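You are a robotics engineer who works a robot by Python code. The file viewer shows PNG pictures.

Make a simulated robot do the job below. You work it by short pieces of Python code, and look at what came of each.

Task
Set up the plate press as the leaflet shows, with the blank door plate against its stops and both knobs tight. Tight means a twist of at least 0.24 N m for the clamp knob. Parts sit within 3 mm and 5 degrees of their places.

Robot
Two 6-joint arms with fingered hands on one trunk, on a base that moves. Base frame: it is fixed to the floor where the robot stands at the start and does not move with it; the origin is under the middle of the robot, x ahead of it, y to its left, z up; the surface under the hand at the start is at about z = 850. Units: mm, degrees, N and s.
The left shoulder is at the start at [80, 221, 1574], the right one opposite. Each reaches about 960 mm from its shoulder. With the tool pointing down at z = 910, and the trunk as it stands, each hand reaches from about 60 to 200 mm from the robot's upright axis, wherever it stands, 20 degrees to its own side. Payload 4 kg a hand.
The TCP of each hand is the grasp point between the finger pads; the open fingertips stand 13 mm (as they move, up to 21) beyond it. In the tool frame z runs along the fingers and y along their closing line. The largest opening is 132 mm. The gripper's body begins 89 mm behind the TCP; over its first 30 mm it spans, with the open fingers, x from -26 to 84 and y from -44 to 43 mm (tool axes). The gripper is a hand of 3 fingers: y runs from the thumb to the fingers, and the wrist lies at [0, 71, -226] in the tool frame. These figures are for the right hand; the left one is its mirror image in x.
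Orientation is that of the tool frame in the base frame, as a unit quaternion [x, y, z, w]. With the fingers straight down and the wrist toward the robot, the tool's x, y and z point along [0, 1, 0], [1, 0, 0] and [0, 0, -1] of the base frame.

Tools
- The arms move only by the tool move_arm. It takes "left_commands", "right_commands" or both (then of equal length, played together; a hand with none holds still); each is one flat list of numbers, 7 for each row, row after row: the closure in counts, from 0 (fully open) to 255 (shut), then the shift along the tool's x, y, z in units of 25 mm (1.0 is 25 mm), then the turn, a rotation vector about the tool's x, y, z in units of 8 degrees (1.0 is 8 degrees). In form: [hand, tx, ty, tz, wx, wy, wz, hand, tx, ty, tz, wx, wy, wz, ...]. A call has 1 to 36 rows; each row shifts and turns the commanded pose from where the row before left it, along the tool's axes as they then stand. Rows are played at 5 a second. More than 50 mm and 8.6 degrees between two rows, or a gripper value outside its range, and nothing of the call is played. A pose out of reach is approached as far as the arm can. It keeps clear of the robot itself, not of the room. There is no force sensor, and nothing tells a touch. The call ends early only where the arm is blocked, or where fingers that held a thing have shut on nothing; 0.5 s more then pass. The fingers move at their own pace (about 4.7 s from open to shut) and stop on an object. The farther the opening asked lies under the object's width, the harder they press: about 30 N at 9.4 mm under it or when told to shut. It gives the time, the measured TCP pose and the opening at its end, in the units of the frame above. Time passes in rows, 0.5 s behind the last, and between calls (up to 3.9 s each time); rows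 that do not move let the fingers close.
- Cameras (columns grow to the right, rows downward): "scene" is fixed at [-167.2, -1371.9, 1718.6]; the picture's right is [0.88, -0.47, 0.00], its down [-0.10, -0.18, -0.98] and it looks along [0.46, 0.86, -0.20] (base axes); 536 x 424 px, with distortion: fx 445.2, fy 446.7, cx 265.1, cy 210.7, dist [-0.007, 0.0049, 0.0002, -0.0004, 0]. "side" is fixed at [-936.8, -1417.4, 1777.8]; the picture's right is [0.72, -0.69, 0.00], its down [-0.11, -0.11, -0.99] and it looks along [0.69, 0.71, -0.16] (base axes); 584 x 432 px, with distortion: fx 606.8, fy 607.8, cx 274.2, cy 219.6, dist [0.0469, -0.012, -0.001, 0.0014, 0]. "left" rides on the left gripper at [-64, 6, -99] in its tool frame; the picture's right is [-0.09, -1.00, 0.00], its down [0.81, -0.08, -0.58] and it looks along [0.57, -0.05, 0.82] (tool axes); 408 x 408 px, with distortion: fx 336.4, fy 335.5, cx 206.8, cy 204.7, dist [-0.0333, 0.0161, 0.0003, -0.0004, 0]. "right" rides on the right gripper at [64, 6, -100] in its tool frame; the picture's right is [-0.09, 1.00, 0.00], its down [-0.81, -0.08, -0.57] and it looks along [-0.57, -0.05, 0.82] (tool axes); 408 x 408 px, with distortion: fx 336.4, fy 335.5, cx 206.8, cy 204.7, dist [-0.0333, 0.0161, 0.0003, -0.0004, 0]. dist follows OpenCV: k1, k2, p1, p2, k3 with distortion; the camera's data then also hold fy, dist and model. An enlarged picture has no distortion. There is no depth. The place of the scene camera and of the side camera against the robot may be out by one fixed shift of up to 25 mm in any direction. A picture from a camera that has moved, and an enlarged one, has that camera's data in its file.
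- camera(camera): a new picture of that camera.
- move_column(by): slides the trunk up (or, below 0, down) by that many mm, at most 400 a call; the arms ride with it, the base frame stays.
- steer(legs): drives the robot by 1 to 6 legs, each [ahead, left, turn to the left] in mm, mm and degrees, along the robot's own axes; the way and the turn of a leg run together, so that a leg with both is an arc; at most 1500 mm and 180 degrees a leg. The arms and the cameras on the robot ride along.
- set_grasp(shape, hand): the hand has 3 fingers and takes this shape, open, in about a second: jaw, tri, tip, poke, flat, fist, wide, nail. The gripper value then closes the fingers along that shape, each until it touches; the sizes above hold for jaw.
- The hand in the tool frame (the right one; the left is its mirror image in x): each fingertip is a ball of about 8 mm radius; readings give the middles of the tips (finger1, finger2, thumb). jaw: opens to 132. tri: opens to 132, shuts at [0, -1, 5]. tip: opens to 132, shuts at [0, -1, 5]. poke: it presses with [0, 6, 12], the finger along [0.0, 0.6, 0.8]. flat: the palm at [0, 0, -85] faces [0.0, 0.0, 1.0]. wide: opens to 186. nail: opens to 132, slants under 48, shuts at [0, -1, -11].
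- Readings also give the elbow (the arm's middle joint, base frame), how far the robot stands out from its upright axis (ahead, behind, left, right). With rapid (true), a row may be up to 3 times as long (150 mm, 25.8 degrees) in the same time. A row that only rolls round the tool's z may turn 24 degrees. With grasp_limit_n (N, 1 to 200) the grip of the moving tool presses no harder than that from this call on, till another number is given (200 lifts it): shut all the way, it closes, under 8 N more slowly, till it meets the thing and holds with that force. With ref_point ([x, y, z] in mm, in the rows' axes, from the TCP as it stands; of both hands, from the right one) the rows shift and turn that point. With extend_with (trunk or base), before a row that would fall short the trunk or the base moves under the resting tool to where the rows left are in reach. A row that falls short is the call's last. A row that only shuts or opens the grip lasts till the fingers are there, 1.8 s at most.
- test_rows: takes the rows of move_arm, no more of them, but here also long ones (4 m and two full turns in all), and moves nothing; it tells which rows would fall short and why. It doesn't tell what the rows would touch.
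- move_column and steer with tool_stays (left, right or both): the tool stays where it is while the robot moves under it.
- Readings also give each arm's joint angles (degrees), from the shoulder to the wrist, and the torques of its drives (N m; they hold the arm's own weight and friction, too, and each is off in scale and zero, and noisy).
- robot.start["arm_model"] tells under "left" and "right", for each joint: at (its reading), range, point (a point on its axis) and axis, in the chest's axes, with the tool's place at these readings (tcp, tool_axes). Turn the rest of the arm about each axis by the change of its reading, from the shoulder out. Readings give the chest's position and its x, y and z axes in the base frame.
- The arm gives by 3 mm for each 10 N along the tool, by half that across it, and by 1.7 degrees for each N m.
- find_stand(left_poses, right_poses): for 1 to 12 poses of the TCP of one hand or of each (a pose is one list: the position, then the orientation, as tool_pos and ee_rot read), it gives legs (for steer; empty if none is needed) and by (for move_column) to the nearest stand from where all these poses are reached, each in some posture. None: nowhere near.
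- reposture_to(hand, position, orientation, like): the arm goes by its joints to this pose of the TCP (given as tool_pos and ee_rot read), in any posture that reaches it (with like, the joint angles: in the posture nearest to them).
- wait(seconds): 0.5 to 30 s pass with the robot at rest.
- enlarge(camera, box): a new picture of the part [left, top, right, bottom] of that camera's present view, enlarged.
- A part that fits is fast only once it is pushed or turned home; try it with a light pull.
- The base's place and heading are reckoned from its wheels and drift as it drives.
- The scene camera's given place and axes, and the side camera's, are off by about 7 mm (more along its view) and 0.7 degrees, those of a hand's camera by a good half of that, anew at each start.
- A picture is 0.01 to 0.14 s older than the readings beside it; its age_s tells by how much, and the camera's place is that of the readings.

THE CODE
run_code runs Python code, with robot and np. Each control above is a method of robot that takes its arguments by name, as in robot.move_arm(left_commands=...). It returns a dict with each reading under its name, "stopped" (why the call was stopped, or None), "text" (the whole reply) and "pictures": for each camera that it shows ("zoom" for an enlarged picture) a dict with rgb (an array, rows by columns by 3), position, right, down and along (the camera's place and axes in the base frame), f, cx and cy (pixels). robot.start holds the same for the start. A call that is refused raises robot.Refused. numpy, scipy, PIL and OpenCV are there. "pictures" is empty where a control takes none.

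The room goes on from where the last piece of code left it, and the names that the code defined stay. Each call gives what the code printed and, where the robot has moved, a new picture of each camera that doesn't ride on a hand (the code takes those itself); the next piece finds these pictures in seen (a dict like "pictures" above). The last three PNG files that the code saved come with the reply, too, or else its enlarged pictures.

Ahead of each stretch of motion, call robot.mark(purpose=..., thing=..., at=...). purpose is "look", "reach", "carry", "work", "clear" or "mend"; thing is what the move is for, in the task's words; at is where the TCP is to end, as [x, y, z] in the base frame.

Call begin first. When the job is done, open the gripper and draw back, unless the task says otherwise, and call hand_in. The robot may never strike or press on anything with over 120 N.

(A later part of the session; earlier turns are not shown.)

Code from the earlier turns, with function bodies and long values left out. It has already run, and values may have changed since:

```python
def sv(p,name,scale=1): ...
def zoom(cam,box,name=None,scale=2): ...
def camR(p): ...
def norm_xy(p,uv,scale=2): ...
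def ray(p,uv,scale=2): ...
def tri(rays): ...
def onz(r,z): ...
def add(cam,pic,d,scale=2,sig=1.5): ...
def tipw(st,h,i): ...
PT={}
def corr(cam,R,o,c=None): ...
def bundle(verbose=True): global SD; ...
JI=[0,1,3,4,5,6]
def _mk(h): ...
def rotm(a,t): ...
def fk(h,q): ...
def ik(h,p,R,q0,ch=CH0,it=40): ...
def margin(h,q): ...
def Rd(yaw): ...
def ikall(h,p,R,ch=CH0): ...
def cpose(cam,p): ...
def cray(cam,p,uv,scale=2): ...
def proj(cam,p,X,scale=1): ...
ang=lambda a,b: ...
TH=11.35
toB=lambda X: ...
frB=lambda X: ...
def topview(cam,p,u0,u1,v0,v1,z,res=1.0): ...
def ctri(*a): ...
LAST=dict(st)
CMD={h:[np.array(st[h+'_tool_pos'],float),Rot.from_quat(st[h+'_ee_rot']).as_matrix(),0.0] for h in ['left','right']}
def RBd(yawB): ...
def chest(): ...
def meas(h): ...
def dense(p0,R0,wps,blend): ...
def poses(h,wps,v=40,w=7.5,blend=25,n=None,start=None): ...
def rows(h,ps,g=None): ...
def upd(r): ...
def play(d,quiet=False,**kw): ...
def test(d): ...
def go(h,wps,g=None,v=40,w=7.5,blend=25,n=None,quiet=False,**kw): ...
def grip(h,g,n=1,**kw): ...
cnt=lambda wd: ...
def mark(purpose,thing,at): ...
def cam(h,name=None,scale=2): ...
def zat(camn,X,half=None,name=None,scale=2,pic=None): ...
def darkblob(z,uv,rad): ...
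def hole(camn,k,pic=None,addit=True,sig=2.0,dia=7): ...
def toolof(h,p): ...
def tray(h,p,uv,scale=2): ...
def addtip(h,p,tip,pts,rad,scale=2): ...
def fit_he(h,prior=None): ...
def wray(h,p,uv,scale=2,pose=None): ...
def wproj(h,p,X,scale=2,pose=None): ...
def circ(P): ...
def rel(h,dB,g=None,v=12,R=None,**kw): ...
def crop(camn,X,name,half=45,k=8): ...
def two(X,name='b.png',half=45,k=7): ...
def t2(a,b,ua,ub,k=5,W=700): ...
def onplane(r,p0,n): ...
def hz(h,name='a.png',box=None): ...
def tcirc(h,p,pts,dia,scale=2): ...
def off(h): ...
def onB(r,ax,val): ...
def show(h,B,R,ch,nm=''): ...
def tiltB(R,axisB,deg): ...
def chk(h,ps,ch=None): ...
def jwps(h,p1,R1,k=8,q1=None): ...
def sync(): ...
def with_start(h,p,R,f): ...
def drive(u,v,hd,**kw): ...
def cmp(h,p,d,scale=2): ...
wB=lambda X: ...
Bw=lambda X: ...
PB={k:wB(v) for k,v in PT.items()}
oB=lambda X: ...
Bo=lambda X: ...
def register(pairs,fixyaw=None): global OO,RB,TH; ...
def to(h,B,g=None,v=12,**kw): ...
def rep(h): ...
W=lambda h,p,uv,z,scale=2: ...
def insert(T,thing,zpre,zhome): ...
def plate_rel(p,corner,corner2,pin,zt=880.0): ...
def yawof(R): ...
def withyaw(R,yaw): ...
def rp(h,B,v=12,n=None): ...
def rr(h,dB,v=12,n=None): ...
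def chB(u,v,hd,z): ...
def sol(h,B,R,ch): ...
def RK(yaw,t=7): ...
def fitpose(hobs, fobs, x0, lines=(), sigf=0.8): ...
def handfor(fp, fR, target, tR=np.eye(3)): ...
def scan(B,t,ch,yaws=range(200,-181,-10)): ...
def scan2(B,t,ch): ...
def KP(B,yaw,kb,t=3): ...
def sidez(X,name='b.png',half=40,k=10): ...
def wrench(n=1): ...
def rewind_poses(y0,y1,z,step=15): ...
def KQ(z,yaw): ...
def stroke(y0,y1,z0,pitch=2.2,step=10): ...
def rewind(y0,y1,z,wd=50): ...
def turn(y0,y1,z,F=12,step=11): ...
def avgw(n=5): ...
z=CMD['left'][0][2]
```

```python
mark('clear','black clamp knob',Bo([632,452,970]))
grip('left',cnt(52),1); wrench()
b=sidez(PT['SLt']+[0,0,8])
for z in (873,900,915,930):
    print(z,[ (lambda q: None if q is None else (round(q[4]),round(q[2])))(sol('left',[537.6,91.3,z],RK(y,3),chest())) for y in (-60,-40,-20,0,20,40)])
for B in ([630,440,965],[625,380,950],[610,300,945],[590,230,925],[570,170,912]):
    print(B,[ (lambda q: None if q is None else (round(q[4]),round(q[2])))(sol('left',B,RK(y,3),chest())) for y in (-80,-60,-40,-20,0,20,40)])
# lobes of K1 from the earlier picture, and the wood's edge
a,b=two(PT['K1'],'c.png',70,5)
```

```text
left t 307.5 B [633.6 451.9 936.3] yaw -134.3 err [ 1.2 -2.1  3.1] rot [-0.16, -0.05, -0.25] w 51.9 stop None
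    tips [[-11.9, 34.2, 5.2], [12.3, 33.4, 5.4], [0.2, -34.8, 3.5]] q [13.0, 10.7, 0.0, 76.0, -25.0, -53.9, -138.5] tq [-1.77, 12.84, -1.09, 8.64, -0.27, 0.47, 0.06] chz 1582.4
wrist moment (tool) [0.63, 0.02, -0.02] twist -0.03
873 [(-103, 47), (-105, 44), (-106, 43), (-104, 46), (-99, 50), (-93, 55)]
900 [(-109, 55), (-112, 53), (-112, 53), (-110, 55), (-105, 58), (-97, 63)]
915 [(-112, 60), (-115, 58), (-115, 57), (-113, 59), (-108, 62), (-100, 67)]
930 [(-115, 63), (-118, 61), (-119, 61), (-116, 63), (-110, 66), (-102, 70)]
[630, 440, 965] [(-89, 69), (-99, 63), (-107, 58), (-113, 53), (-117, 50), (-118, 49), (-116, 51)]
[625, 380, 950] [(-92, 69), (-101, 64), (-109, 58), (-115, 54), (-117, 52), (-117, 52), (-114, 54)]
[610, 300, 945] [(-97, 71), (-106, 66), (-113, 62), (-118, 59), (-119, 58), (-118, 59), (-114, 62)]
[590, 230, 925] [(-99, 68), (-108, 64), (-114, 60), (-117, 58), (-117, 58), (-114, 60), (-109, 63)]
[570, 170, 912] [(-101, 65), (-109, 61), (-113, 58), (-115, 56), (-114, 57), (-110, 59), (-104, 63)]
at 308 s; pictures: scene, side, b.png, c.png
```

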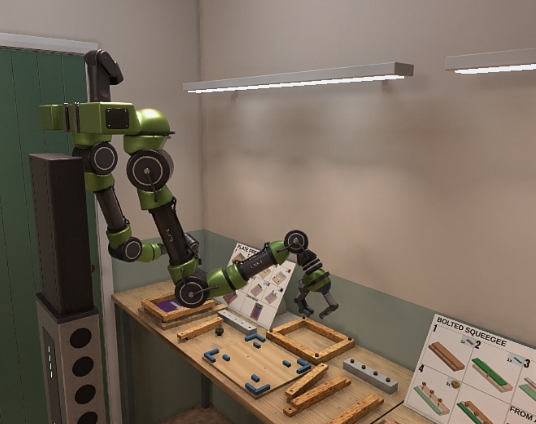

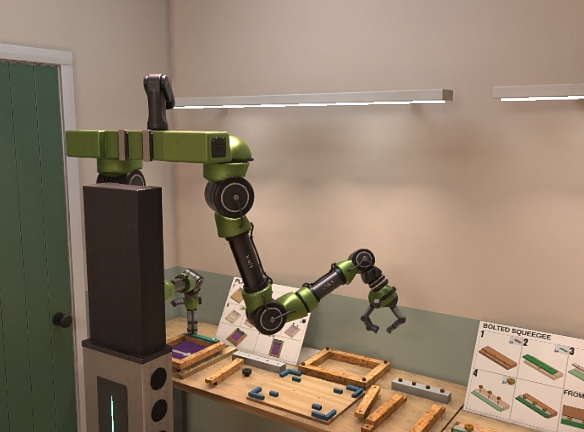

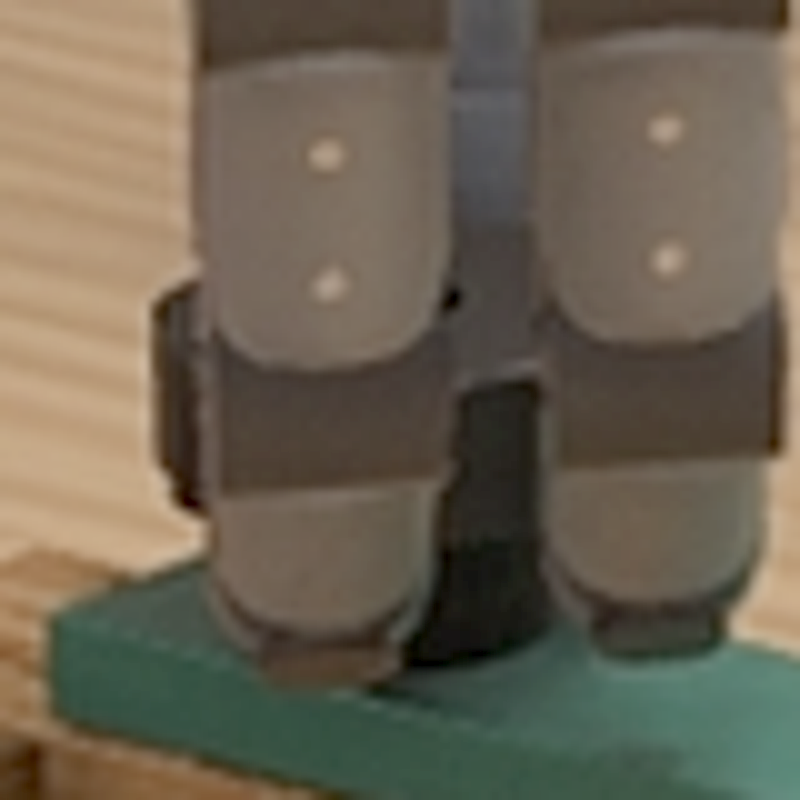

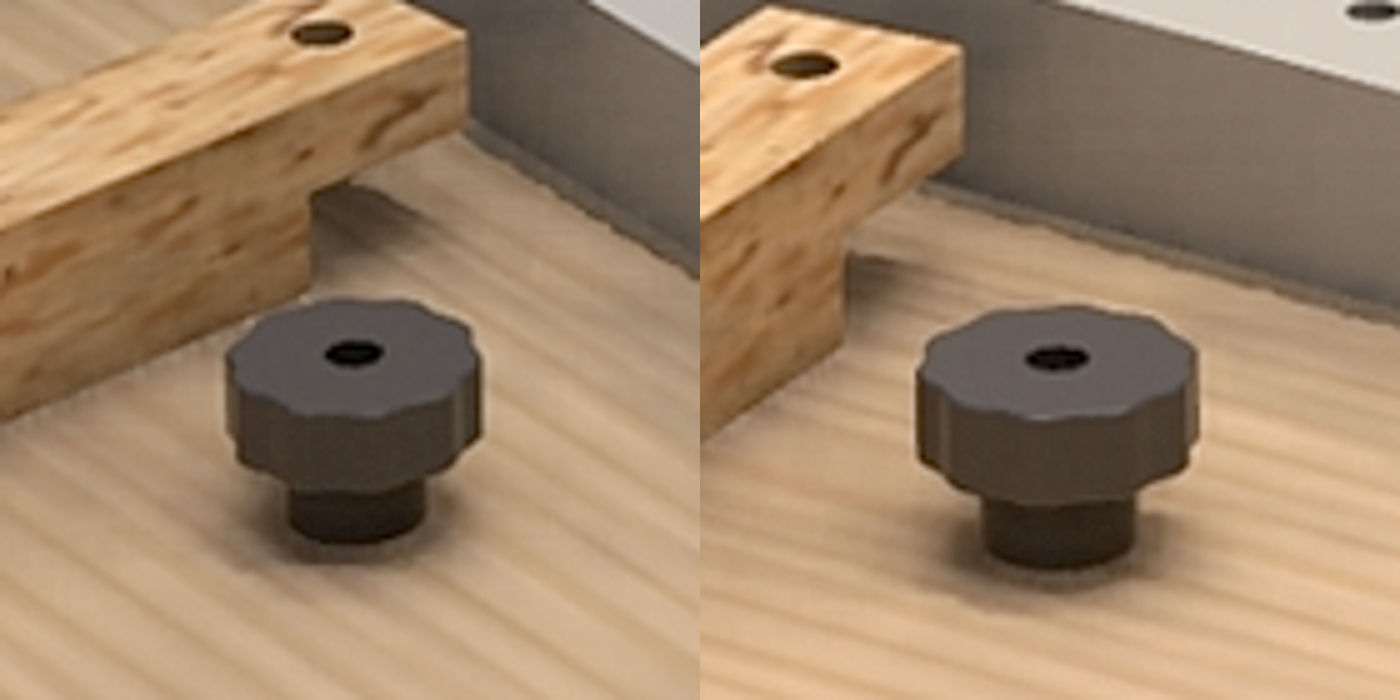

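```python
go('left',[(CMD['left'][0]+frB([0,0,34]),RK(-128,0))],v=18)
ch=chest()
for d in (15,20,24,28):
    c2=(ch[0]-frB([d,0,0]),ch[1])
    print(d,scan2([627.8,334,942],3,c2),scan2([627.8,334,938],0,c2),scan2([627.8,334,933],0,c2),scan2([536,91.3,872],3,c2),scan2([570,170,920],3,c2))
pts=[(918,385),(955,408),(1035,420),(1120,413),(1183,388),(1198,355),(1160,318),(1085,305),(1000,310),(938,338)]
P=np.array([wB(onz(cray('side',b,(x-700,y),5),PT['K1'][2])) for x,y in pts]); c,d=circ(P); print(c,d,np.round(np.degrees(np.arctan2(P[:,1]-c[1],P[:,0]-c[0]))%36))
print([wB(onz(cray('scene',a,p,5),PT['K1'][2]+6)) for p in ((467,33),(0,232))])
```

```text
left t 308.8 B [635.2 451.3 971.5] yaw -128.5 err [ 2.8 -2.6  4.3] rot [-0.1, -0.21, -0.47] w 52.1 stop None
    tips [[-11.9, 34.2, 5.2], [12.3, 33.4, 5.4], [0.2, -34.8, 3.5]] q [12.3, 10.6, 0.0, 81.9, -27.1, -61.9, -134.5] tq [-1.22, 13.81, -0.24, 9.14, -0.39, 0.38, 0.07] chz 1582.4
15 (-114, 44) (-112, 35) (-110, 33) (-103, 37) (-115, 54)
20 (-113, 42) (-110, 32) (-108, 29) (-102, 35) (-114, 52)
24 (-112, 40) (-109, 28) (-107, 25) (-101, 32) (-114, 51)
28 (-111, 38) (-107, 24) (-105, 19) (-100, 30) (-113, 49)
[536.3  90.2 874.9] 36.19773949593591 [ 3. 30. 28. 27. 26. 24. 29. 26. 24. 26.]
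[array([600.1, 153.5, 880.9]), array([513.1, 142.6, 880.9])]
at 309 s; pictures: scene, side
```

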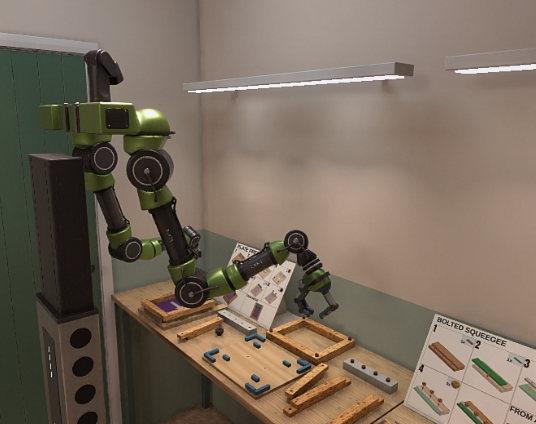

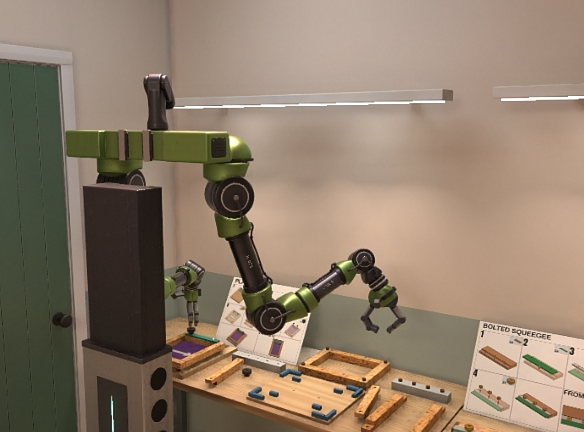

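```python
mark('reach','black clamp knob',Bo([536,91,873]))
r=upd(robot.steer(legs=[[-22,0,0]])); print(r['stopped'],toB([*r['robot x, y, heading'][:2],0]),r['robot x, y, heading'][2]-TH); sync(); rep('left')
ps=poses('left',[(Bo([580,235,945]),RK(-70,2)),(Bo([555,150,908]),RK(-35,2)),(Bo([533.5,90.5,903]),RK(9,2))],v=40,w=8,blend=30)
chk('left',ps); r=test({'left':(ps,None)})
if 'every row' in r['text']:
    play({'left':(ps,None)})
    cam('left','a.png')
    zk=hz('left','zh.png',[110,20,310,220])
```

```text
None [51.5 73.3  0. ] 0.14362798307118396
left t 310.5 B [612.  453.4 970.2] yaw -128.5 err [0. 0. 0.] rot [0.0, 0.0, 0.0] w 52.1 stop None
    tips [[-11.9, 34.2, 5.2], [12.3, 33.4, 5.4], [0.2, -34.8, 3.5]] q [12.3, 10.7, 0.0, 81.6, -27.2, -61.9, -134.4] tq [-1.49, 13.07, -1.43, 8.55, -0.27, 0.38, 0.05] chz 1582.4
left [44, 45, 38, 32, 25, 19, 13, 9, 6, 4, 3, 2, 2, 2, 3, 4, 5, 7, 8] [ -23.   25.   50.   20. -107.   32.]
every row is in reach
left fingertips at the last pose, as now bent (base frame): [[542.0, 200.0, 900.0], [533.0, 223.0, 900.0], [473.0, 186.0, 898.0]]
left t 315.3 B [533.4  89.2 904. ] yaw 8.8 err [-0.1 -1.3  1. ] rot [0.19, -0.23, -0.17] w 52.1 stop None
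    tips [[-11.9, 34.2, 5.2], [12.3, 33.4, 5.4], [0.2, -34.8, 3.5]] q [-23.5, 23.9, 0.0, 51.7, 19.9, -107.8, 32.7] tq [-1.15, 15.98, -0.62, 7.5, 0.27, -0.45, 0.01] chz 1582.7
at 315 s; pictures: scene, side, a.png, zh.png
```

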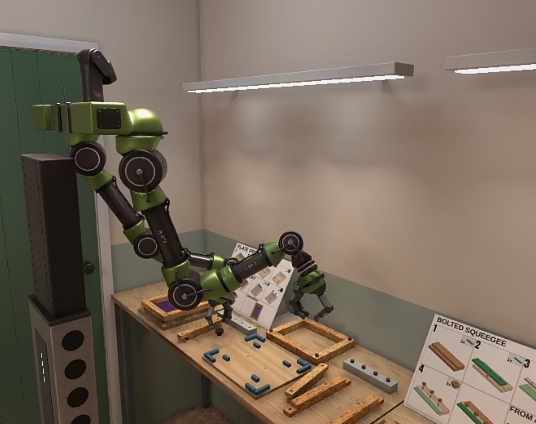

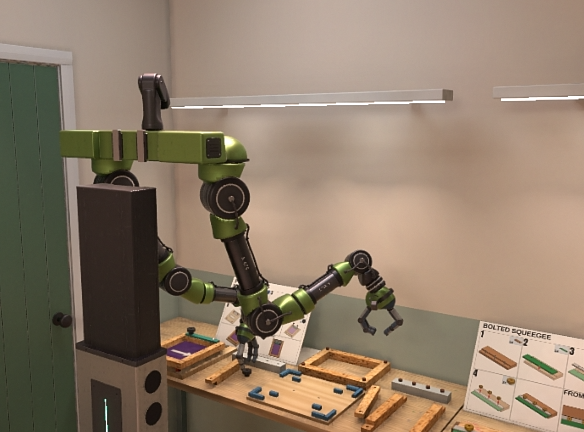

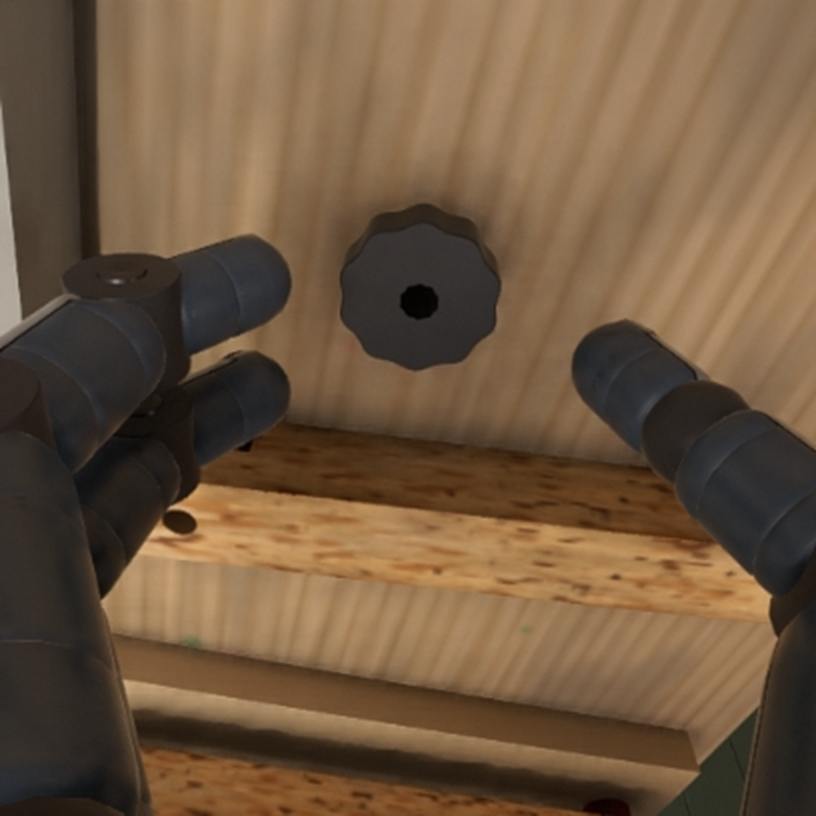

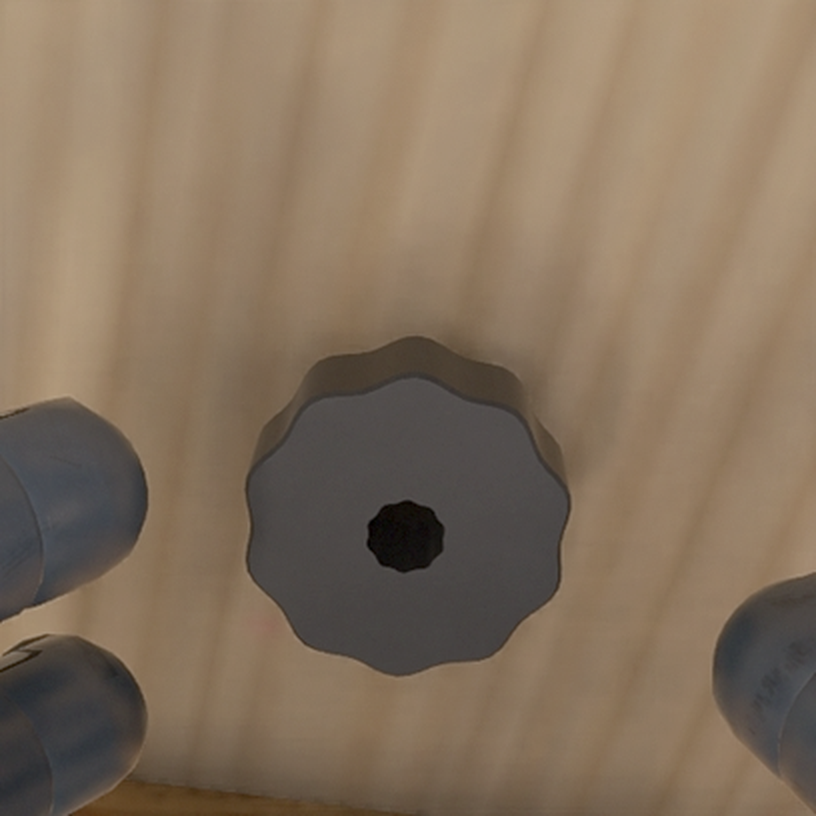

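```python
lob=[(414,373),(516,410),(570,504),(556,598),(488,659),(398,675),(306,645),(249,567),(249,472),(314,396)]
p,R=meas('left'); kt1=tcirc('left',zk,lob,36); K=oB(p+R@kt1); print(kt1,K)
P=np.array([oB(W('left',zk,q,K[2])) for q in lob]); an=np.degrees(np.arctan2(P[:,1]-K[1],P[:,0]-K[0]))%36; print(an)
yw=np.median(an)-18
tp,tR=KP(K,yw,np.array([-1.3,2.0,-1.8]),2)
go('left',[(tp-(p-CMD['left'][0]),tR)],g=cnt(46),v=10)
zk=hz('left','a.png')
```

```text
[ 2.2  2.1 30.4] [536.3  91.9 873.7]
[30.2 30.3 26.9 25.9 27.1 28.8 28.6 27.4 27.2 27.9]
left t 316.8 B [534.5  94.9 871.4] yaw 9.8 err [0.3 0.7 0.6] rot [-0.07, -0.14, 0.17] w 46.9 stop None
    tips [[-12.1, 30.6, 4.8], [11.6, 30.9, 4.7], [-0.6, -31.6, 3.8]] q [-22.9, 27.2, 0.0, 40.3, 19.5, -99.9, 30.1] tq [-1.75, 16.36, -0.28, 6.81, 0.13, -0.33, 0.07] chz 1582.7
at 317 s; pictures: scene, side, a.png
```

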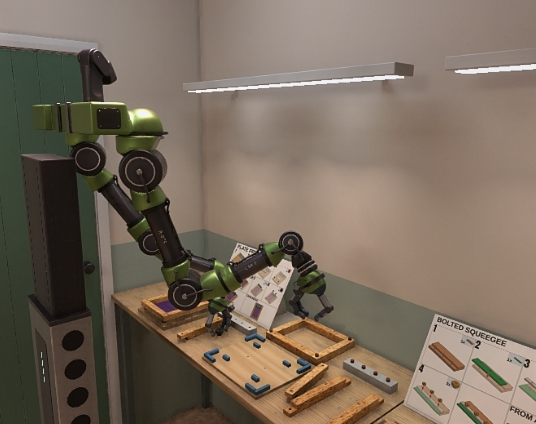

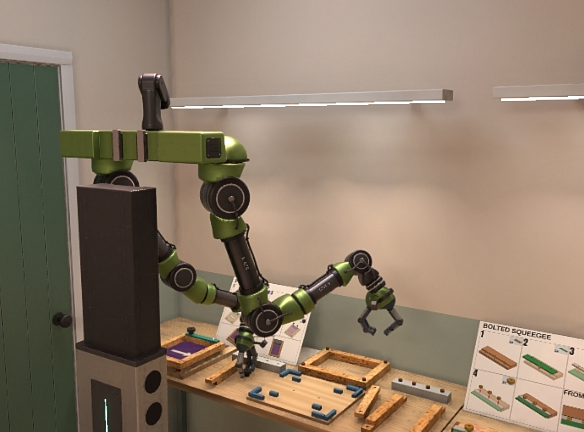

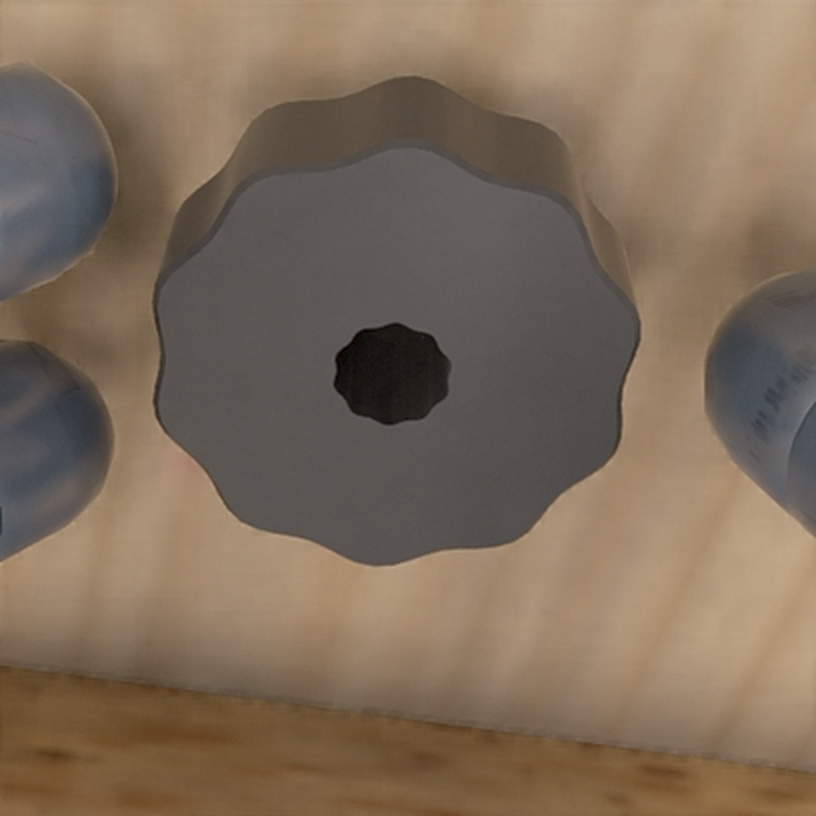

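```python
grip('left',255,1,grasp_limit_n=12)
zk=hz('left','zh.png')
SR=np.array([630.3,333.7,922.7]); kb=np.array([-1.6,0.6,21.5])
mark('carry','black clamp knob',Bo([631.5,333.2,943]))
c0=CMD['left'][0]
ps=poses('left',[(c0+[0,0,20],RK(12,2)),(c0+frB([2,5,55]),RK(40,2)),KP(SR+[-15,-45,35],150,kb,2.5),KP(SR+[0,0,6],167,kb,2.5)],v=35,w=8.2,blend=20)
chk('left',ps); r=test({'left':(ps,None)})
if 'every row' in r['text'] and LAST['left_gripper_width']>24:
    play({'left':(ps,None)})
    zk=hz('left','a.png',[110,65,310,265])
    a,b=two(PT['SRt']+[0,0,10],'b.png',50,7)
```

```text
left t 318.7 B [534.6  94.8 871.5] yaw 9.8 err [0.4 0.6 0.7] rot [-0.07, -0.14, 0.17] w 28.9 stop None
    tips [[-12.3, 22.8, 4.3], [12.4, 20.1, 4.9], [-0.4, -23.0, 4.8]] q [-22.9, 27.2, 0.0, 40.2, 19.4, -99.9, 30.1] tq [-1.85, 16.76, -1.36, 6.84, 0.23, -0.39, 0.05] chz 1582.7
left [11, 11, 11, 11, 13, 16, 19, 22, 25, 28, 31, 34, 37, 41, 44, 44, 37, 28, 24, 19, 16] [  6.  11.  78.  15. -54. 156.]
every row is in reach
left fingertips at the last pose, as now bent (base frame): [[527.0, 468.0, 947.0], [529.0, 444.0, 947.0], [572.0, 456.0, 946.0]]
left t 323.6 B [632.4 331.7 953.4] yaw 166.9 err [ 0.9 -0.1  3.2] rot [0.13, -0.1, -0.11] w 28.8 stop None
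    tips [[-12.3, 22.8, 4.3], [12.4, 20.1, 4.9], [-0.4, -23.0, 4.8]] q [5.7, 10.3, 0.0, 79.6, 14.1, -54.6, 156.4] tq [-1.68, 13.73, -1.39, 8.61, 0.02, 0.49, 0.08] chz 1582.8
at 324 s; pictures: scene, side, zh.png, a.png, b.png
```

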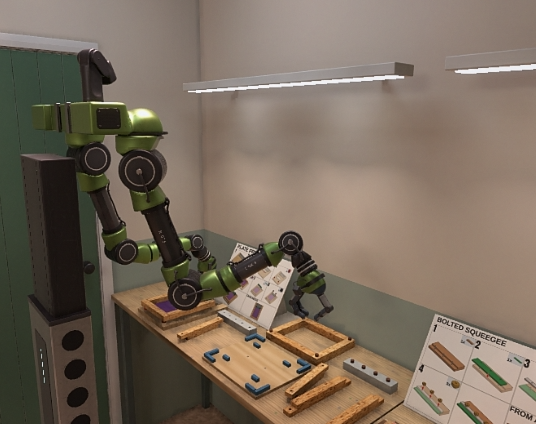

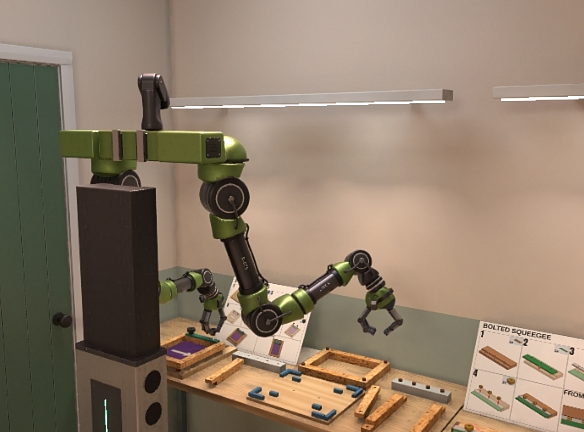

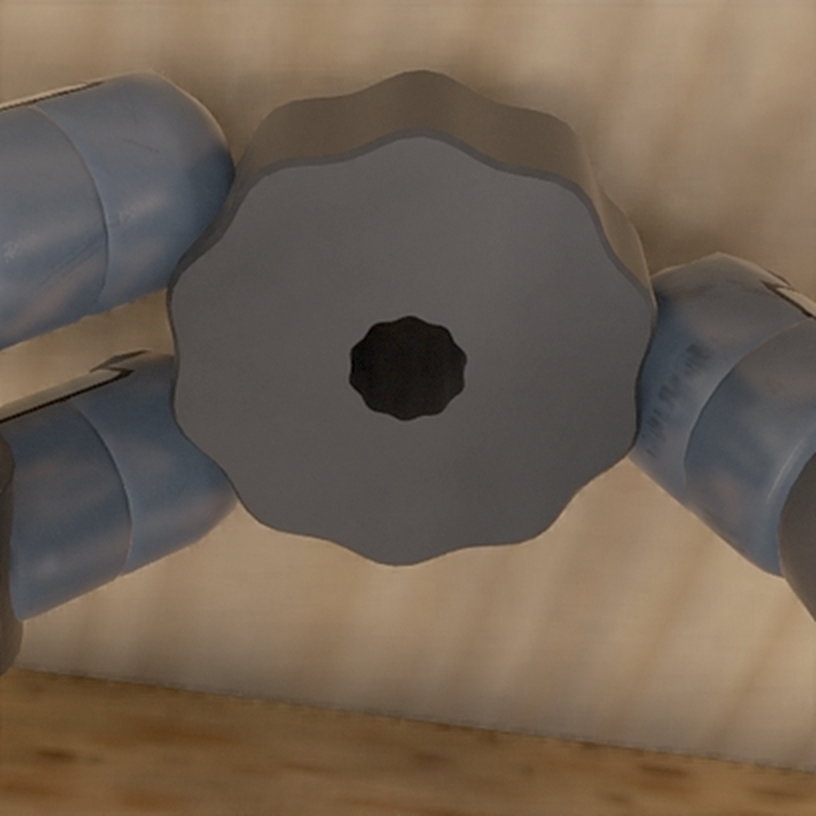

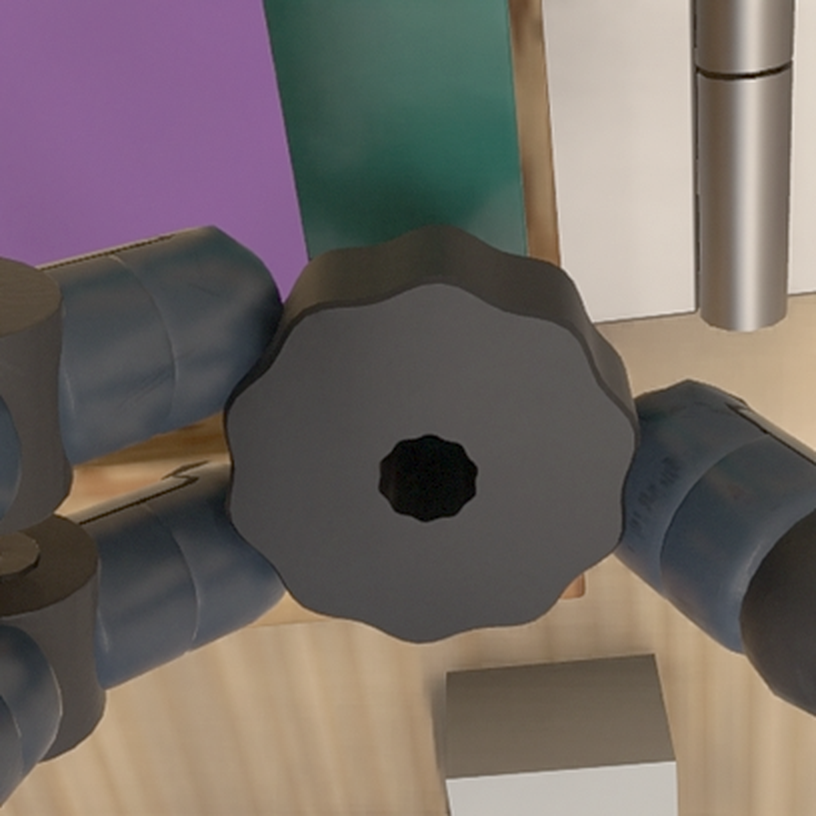

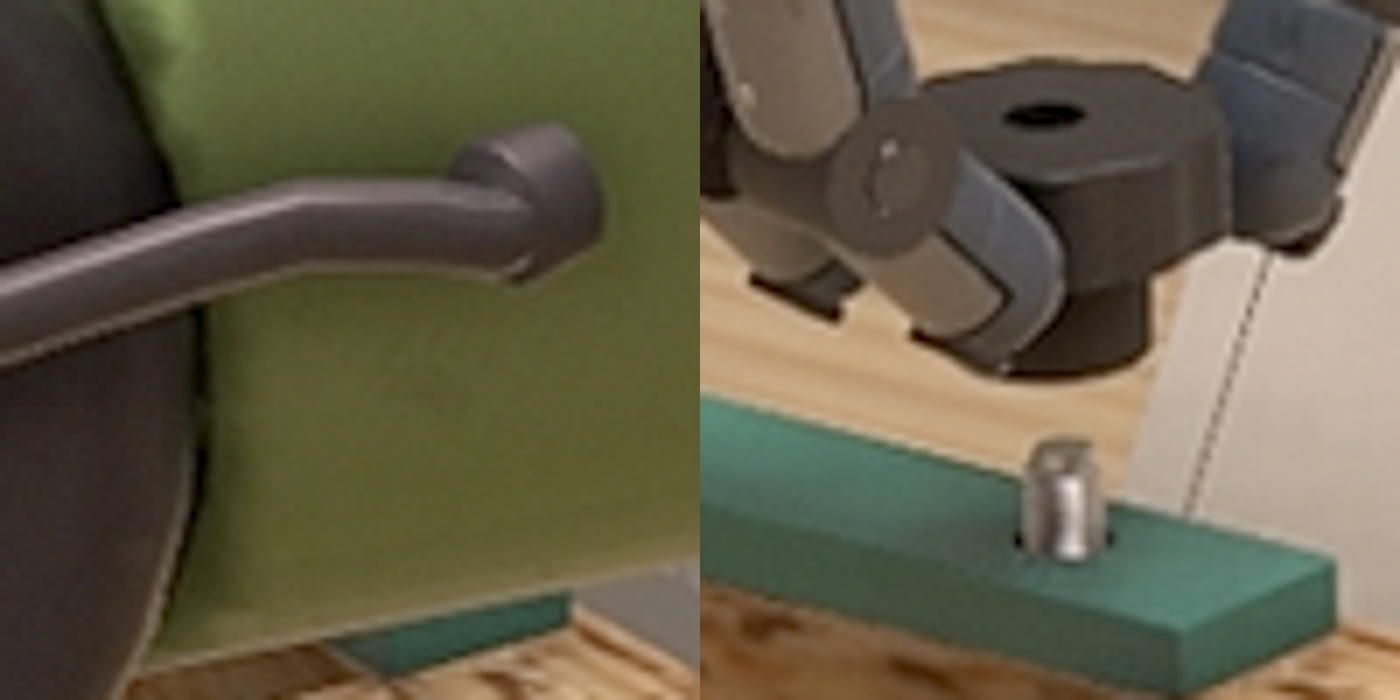

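```python
lob=[(438,281),(565,325),(635,428),(620,542),(535,620),(420,643),(306,608),(232,523),(227,413),(310,317)]
p,R=meas('left'); kt=tcirc('left',zk,lob,36); kb=kt+24.3*RK(0,2.5).T@np.array([0,0,-1.]); print(kt,kb,oB(p+R@kt),oB(p+R@kb), oB(W('left',zk,(428,478),oB(p+R@kt)[2])))
for z in (913,914,915):
    print(z,[oB(W('left',zk,q,z)).round(1).tolist() for q in ((264,0),(510,0),(306,262),(527,258))])
for z in (905,906): print('frame corner',oB(W('left',zk,(584,598),z)))
print(wB(onz(cray('side',b,(1062-700,445),7),PT['SRt'][2])),PB['SRt'])
ps=[KP(SR+[0,0,-4],y,kb,2.5) for y in np.arange(167,-162,-20.5)]
chk('left',ps); r=test({'left':(ps,None)})
```

```text
[-2.2  0.9 -2.8] [-2.2 -0.1 21.5] [632.1 334.1 956.2] [632.1 334.1 931.9] [631.9 334.2 956.2]
913 [[618.5, 365.5, 913.0], [642.9, 362.3, 913.0], [617.9, 337.7, 913.0], [642.3, 335.2, 913.0]]
914 [[618.7, 365.7, 914.0], [642.8, 362.5, 914.0], [618.0, 338.1, 914.0], [642.3, 335.6, 914.0]]
915 [[618.9, 365.9, 915.0], [642.8, 362.7, 915.0], [618.2, 338.5, 915.0], [642.3, 336.0, 915.0]]
frame corner [646.1 282.  905. ]
frame corner [646.  282.7 906. ]
[634.6 335.2 922.7] [631.6 333.2 922.7]
left [16, 42, 44, 33, 22, 14, 8, 5, 4, 5, 9, 15, 24, 34, 45, 40, 14] [   2.   11.   76.  -13.  -52. -158.]
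every row is in reach
left fingertips at the last pose, as now bent (base frame): [[524.0, 455.0, 937.0], [538.0, 435.0, 937.0], [569.0, 468.0, 937.0]]
at 324 s; pictures: scene, side
```

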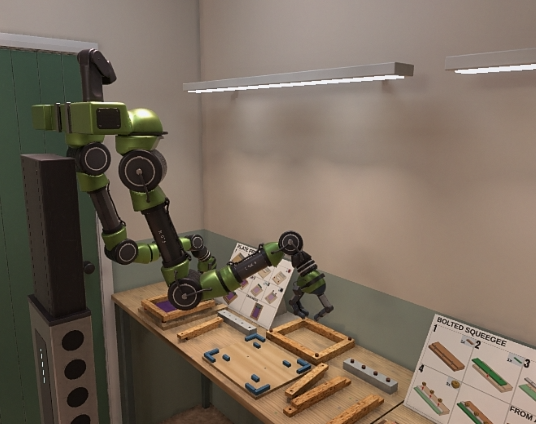

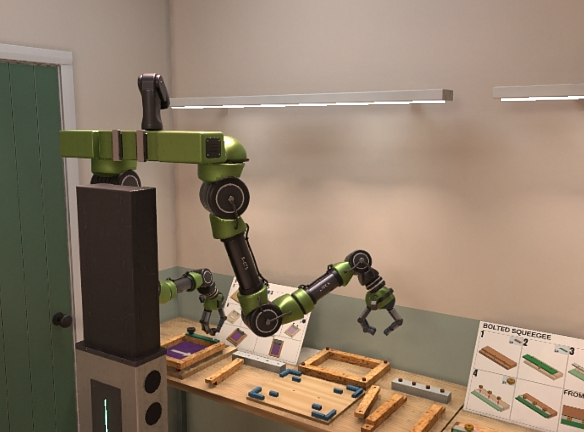

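```python
rel('left',[-1.6,-1.1,-5.8],v=3)
p,R=meas('left'); print('knob base',oB(p+R@kb))
b=sidez(PT['SRt']+[0,0,8])
zk=hz('left','a.png',[110,65,310,265])
```

```text
left t 324.7 B [629.7 331.4 945.7] yaw 166.7 err [-0.2  0.7  1.3] rot [0.13, -0.1, -0.27] w 28.8 stop None
    tips [[-12.3, 22.8, 4.3], [12.4, 20.1, 4.9], [-0.4, -23.0, 4.8]] q [5.6, 10.2, 0.0, 78.5, 14.2, -53.4, 156.1] tq [-2.53, 12.8, -0.65, 8.21, 0.08, 0.59, 0.06] chz 1582.8
knob base [629.4 333.8 924.2]
at 325 s; pictures: scene, side, b.png, a.png
```

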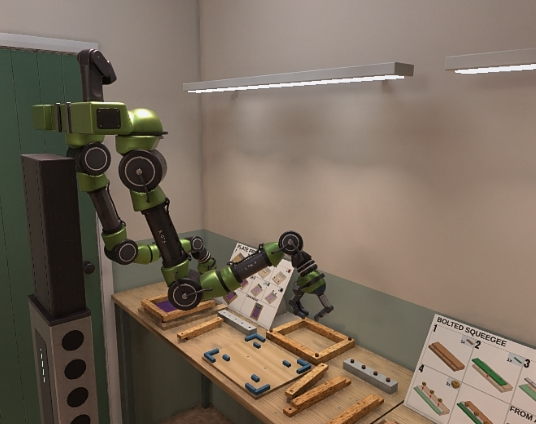

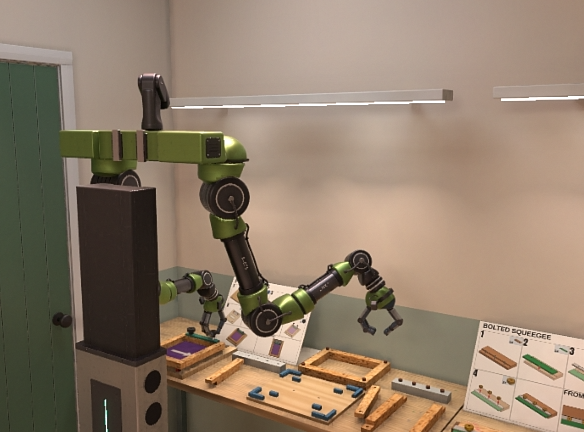

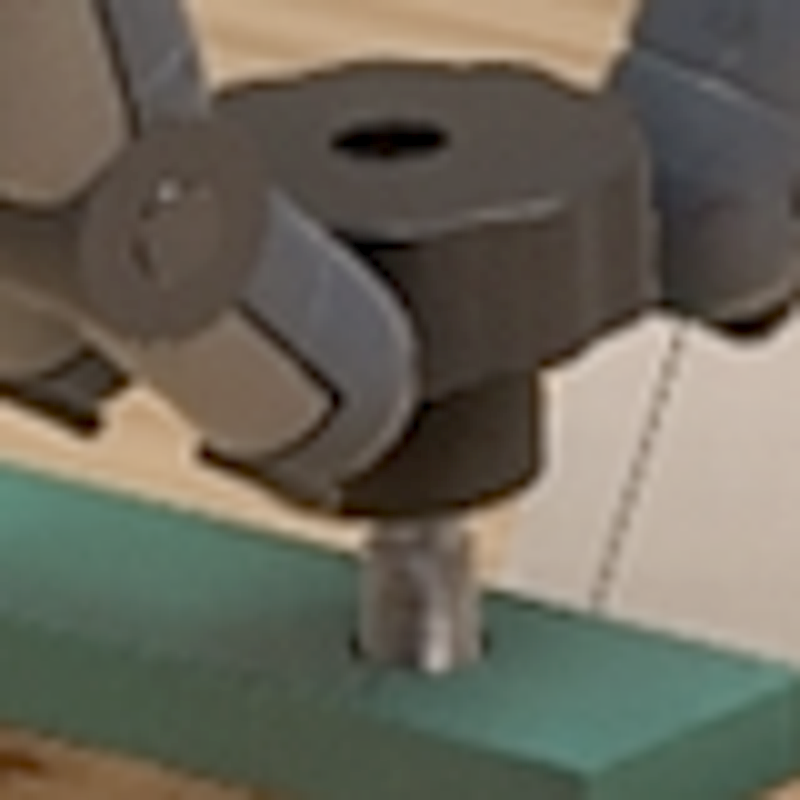

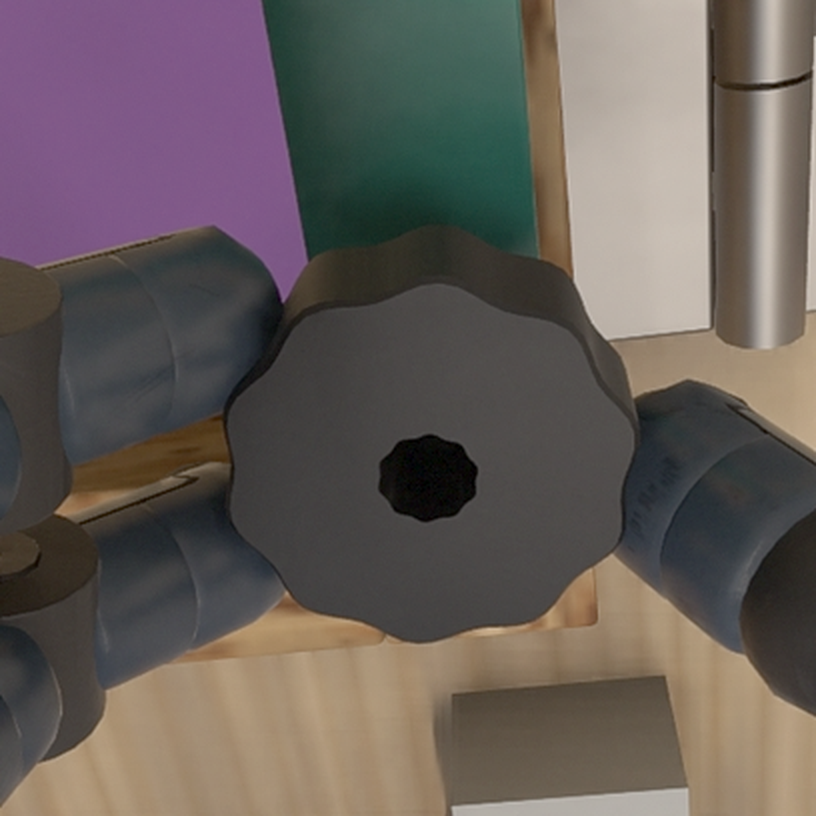

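```python
p,R=meas('left'); K=oB(p+R@kb)
for z in (912,913,914):
    E=[oB(W('left',zk,q,z)) for q in ((263,0),(521,0),(306,262),(539,258))]; print(z,[e.round(1).tolist() for e in E], (E[2][0]+E[3][0])/2-K[0])
    print('frame corner',oB(W('left',zk,(599,627),z-8))-K)
```

```text
912 [[616.9, 366.5, 912.0], [641.2, 363.3, 912.0], [616.3, 340.1, 912.0], [640.8, 337.4, 912.0]] -0.8751445081838938
frame corner [ 15.3 -52.2 -20.2]
913 [[617.0, 366.7, 913.0], [641.1, 363.5, 913.0], [616.4, 340.5, 913.0], [640.8, 337.9, 913.0]] -0.8019300287426177
frame corner [ 15.2 -51.4 -19.2]
914 [[617.2, 366.9, 914.0], [641.1, 363.7, 914.0], [616.6, 340.9, 914.0], [640.8, 338.3, 914.0]] -0.7287155493013415
frame corner [ 15.2 -50.7 -18.2]
at 325 s; pictures: none, as the robot has not moved
```

```python
c0=CMD['left'][0]
go('left',[(c0+frB([-0.1,-1.4,-0.6]),None),(c0+frB([-0.1,-1.4,-3.5]),None)],v=2,blend=0)
p,R=meas('left'); print('knob base',oB(p+R@kb)); wrench()
b=sidez(PT['SRt']+[0,0,8])
zk=hz('left','a.png',[110,65,310,265])
```

```text
left t 325.7 B [629.8 329.3 942.2] yaw 166.7 err [0.1 0.  1.3] rot [0.13, -0.1, -0.27] w 28.8 stop None
    tips [[-12.3, 22.8, 4.3], [12.4, 20.1, 4.9], [-0.4, -23.0, 4.8]] q [5.4, 10.1, 0.0, 78.1, 14.2, -52.9, 156.1] tq [-1.11, 13.2, -0.7, 8.21, 0.22, 0.56, -0.02] chz 1582.8
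knob base [629.6 331.7 920.7]
wrist moment (tool) [0.61, -0.03, 0.04] twist 0.05
at 326 s; pictures: scene, side, b.png, a.png
```

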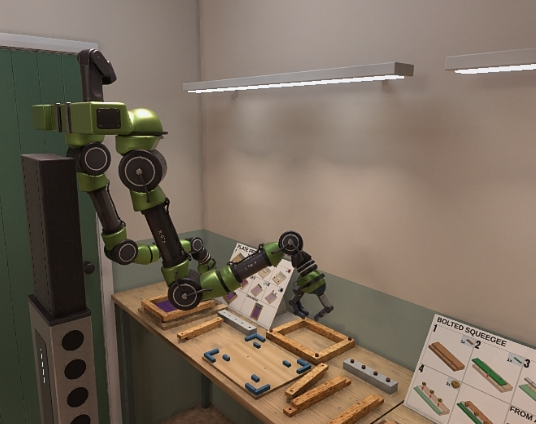

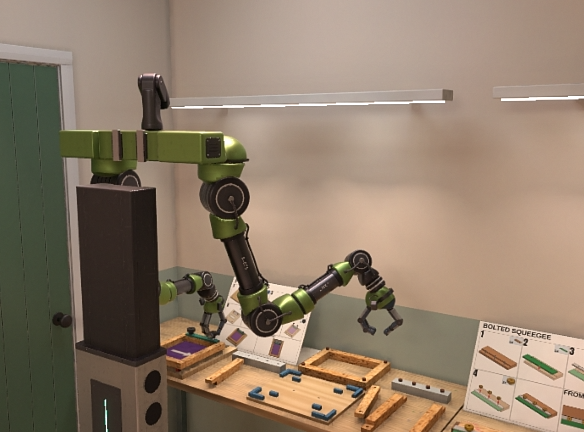

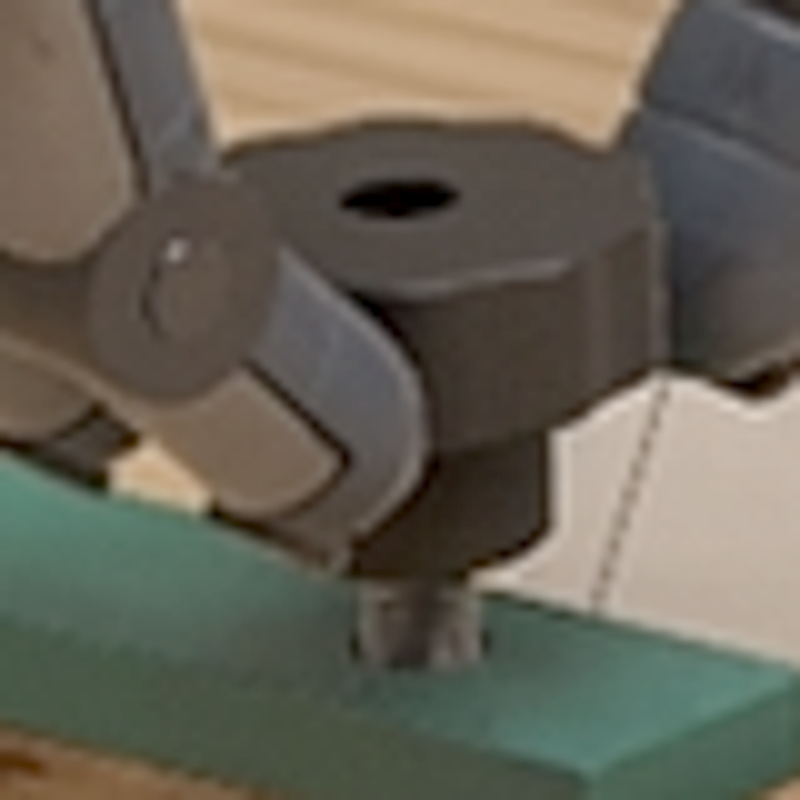

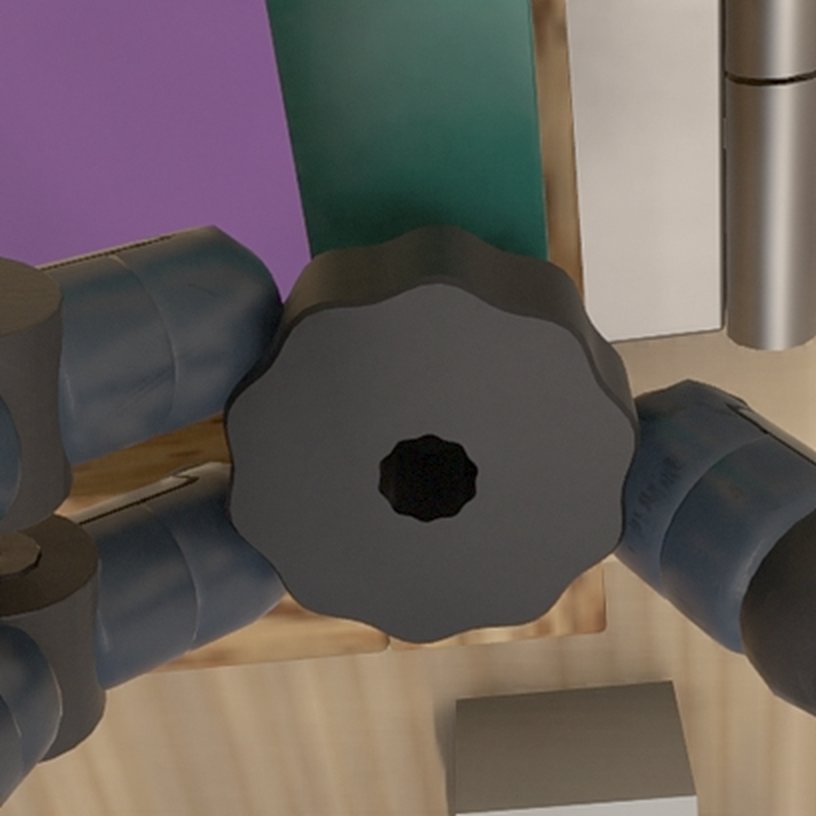

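```python
mark('work','black clamp knob',Bo([631.5,333.2,935]))
cb=oB(CMD['left'][0]+CMD['left'][1]@kb); print(cb)
AX=cb[:2]+[0.2,-0.5]
ps=[KP([*AX,cb[2]-1],167,kb,2.5),KP([*AX,cb[2]-2.5],166,kb,2.5),KP([*AX,cb[2]-3.6],163,kb,2.5)]
for y in np.r_[np.arange(156,10,-8.3),9]:
    ps.append(KP([*AX,cb[2]-3.8-(167-y)/360*1.25],y,kb,2.5))
play({'left':(ps,None)}); wrench()
p,R=meas('left'); print('knob base',oB(p+R@kb))
b=sidez(PT['SRt']+[0,0,8])
zk=hz('left','a.png',[110,65,310,265])
```

```text
[629.4 331.6 919.4]
left t 330.7 B [628.3 335.7 938.2] yaw 9.2 err [-0.1  2.5  1.7] rot [-0.15, -0.13, 0.24] w 28.6 stop None
    tips [[-12.3, 22.8, 4.3], [12.4, 20.1, 4.9], [-0.1, -22.1, 4.2]] q [4.4, 33.8, 0.0, 41.5, 3.3, -112.4, 4.9] tq [-6.29, 16.34, -1.12, 5.2, 1.92, -0.89, -0.76] chz 1580.9
wrist moment (tool) [1.03, -1.74, -0.43] twist 0.1
knob base [629.6 333.6 916.7]
at 331 s; pictures: scene, side, b.png, a.png
```

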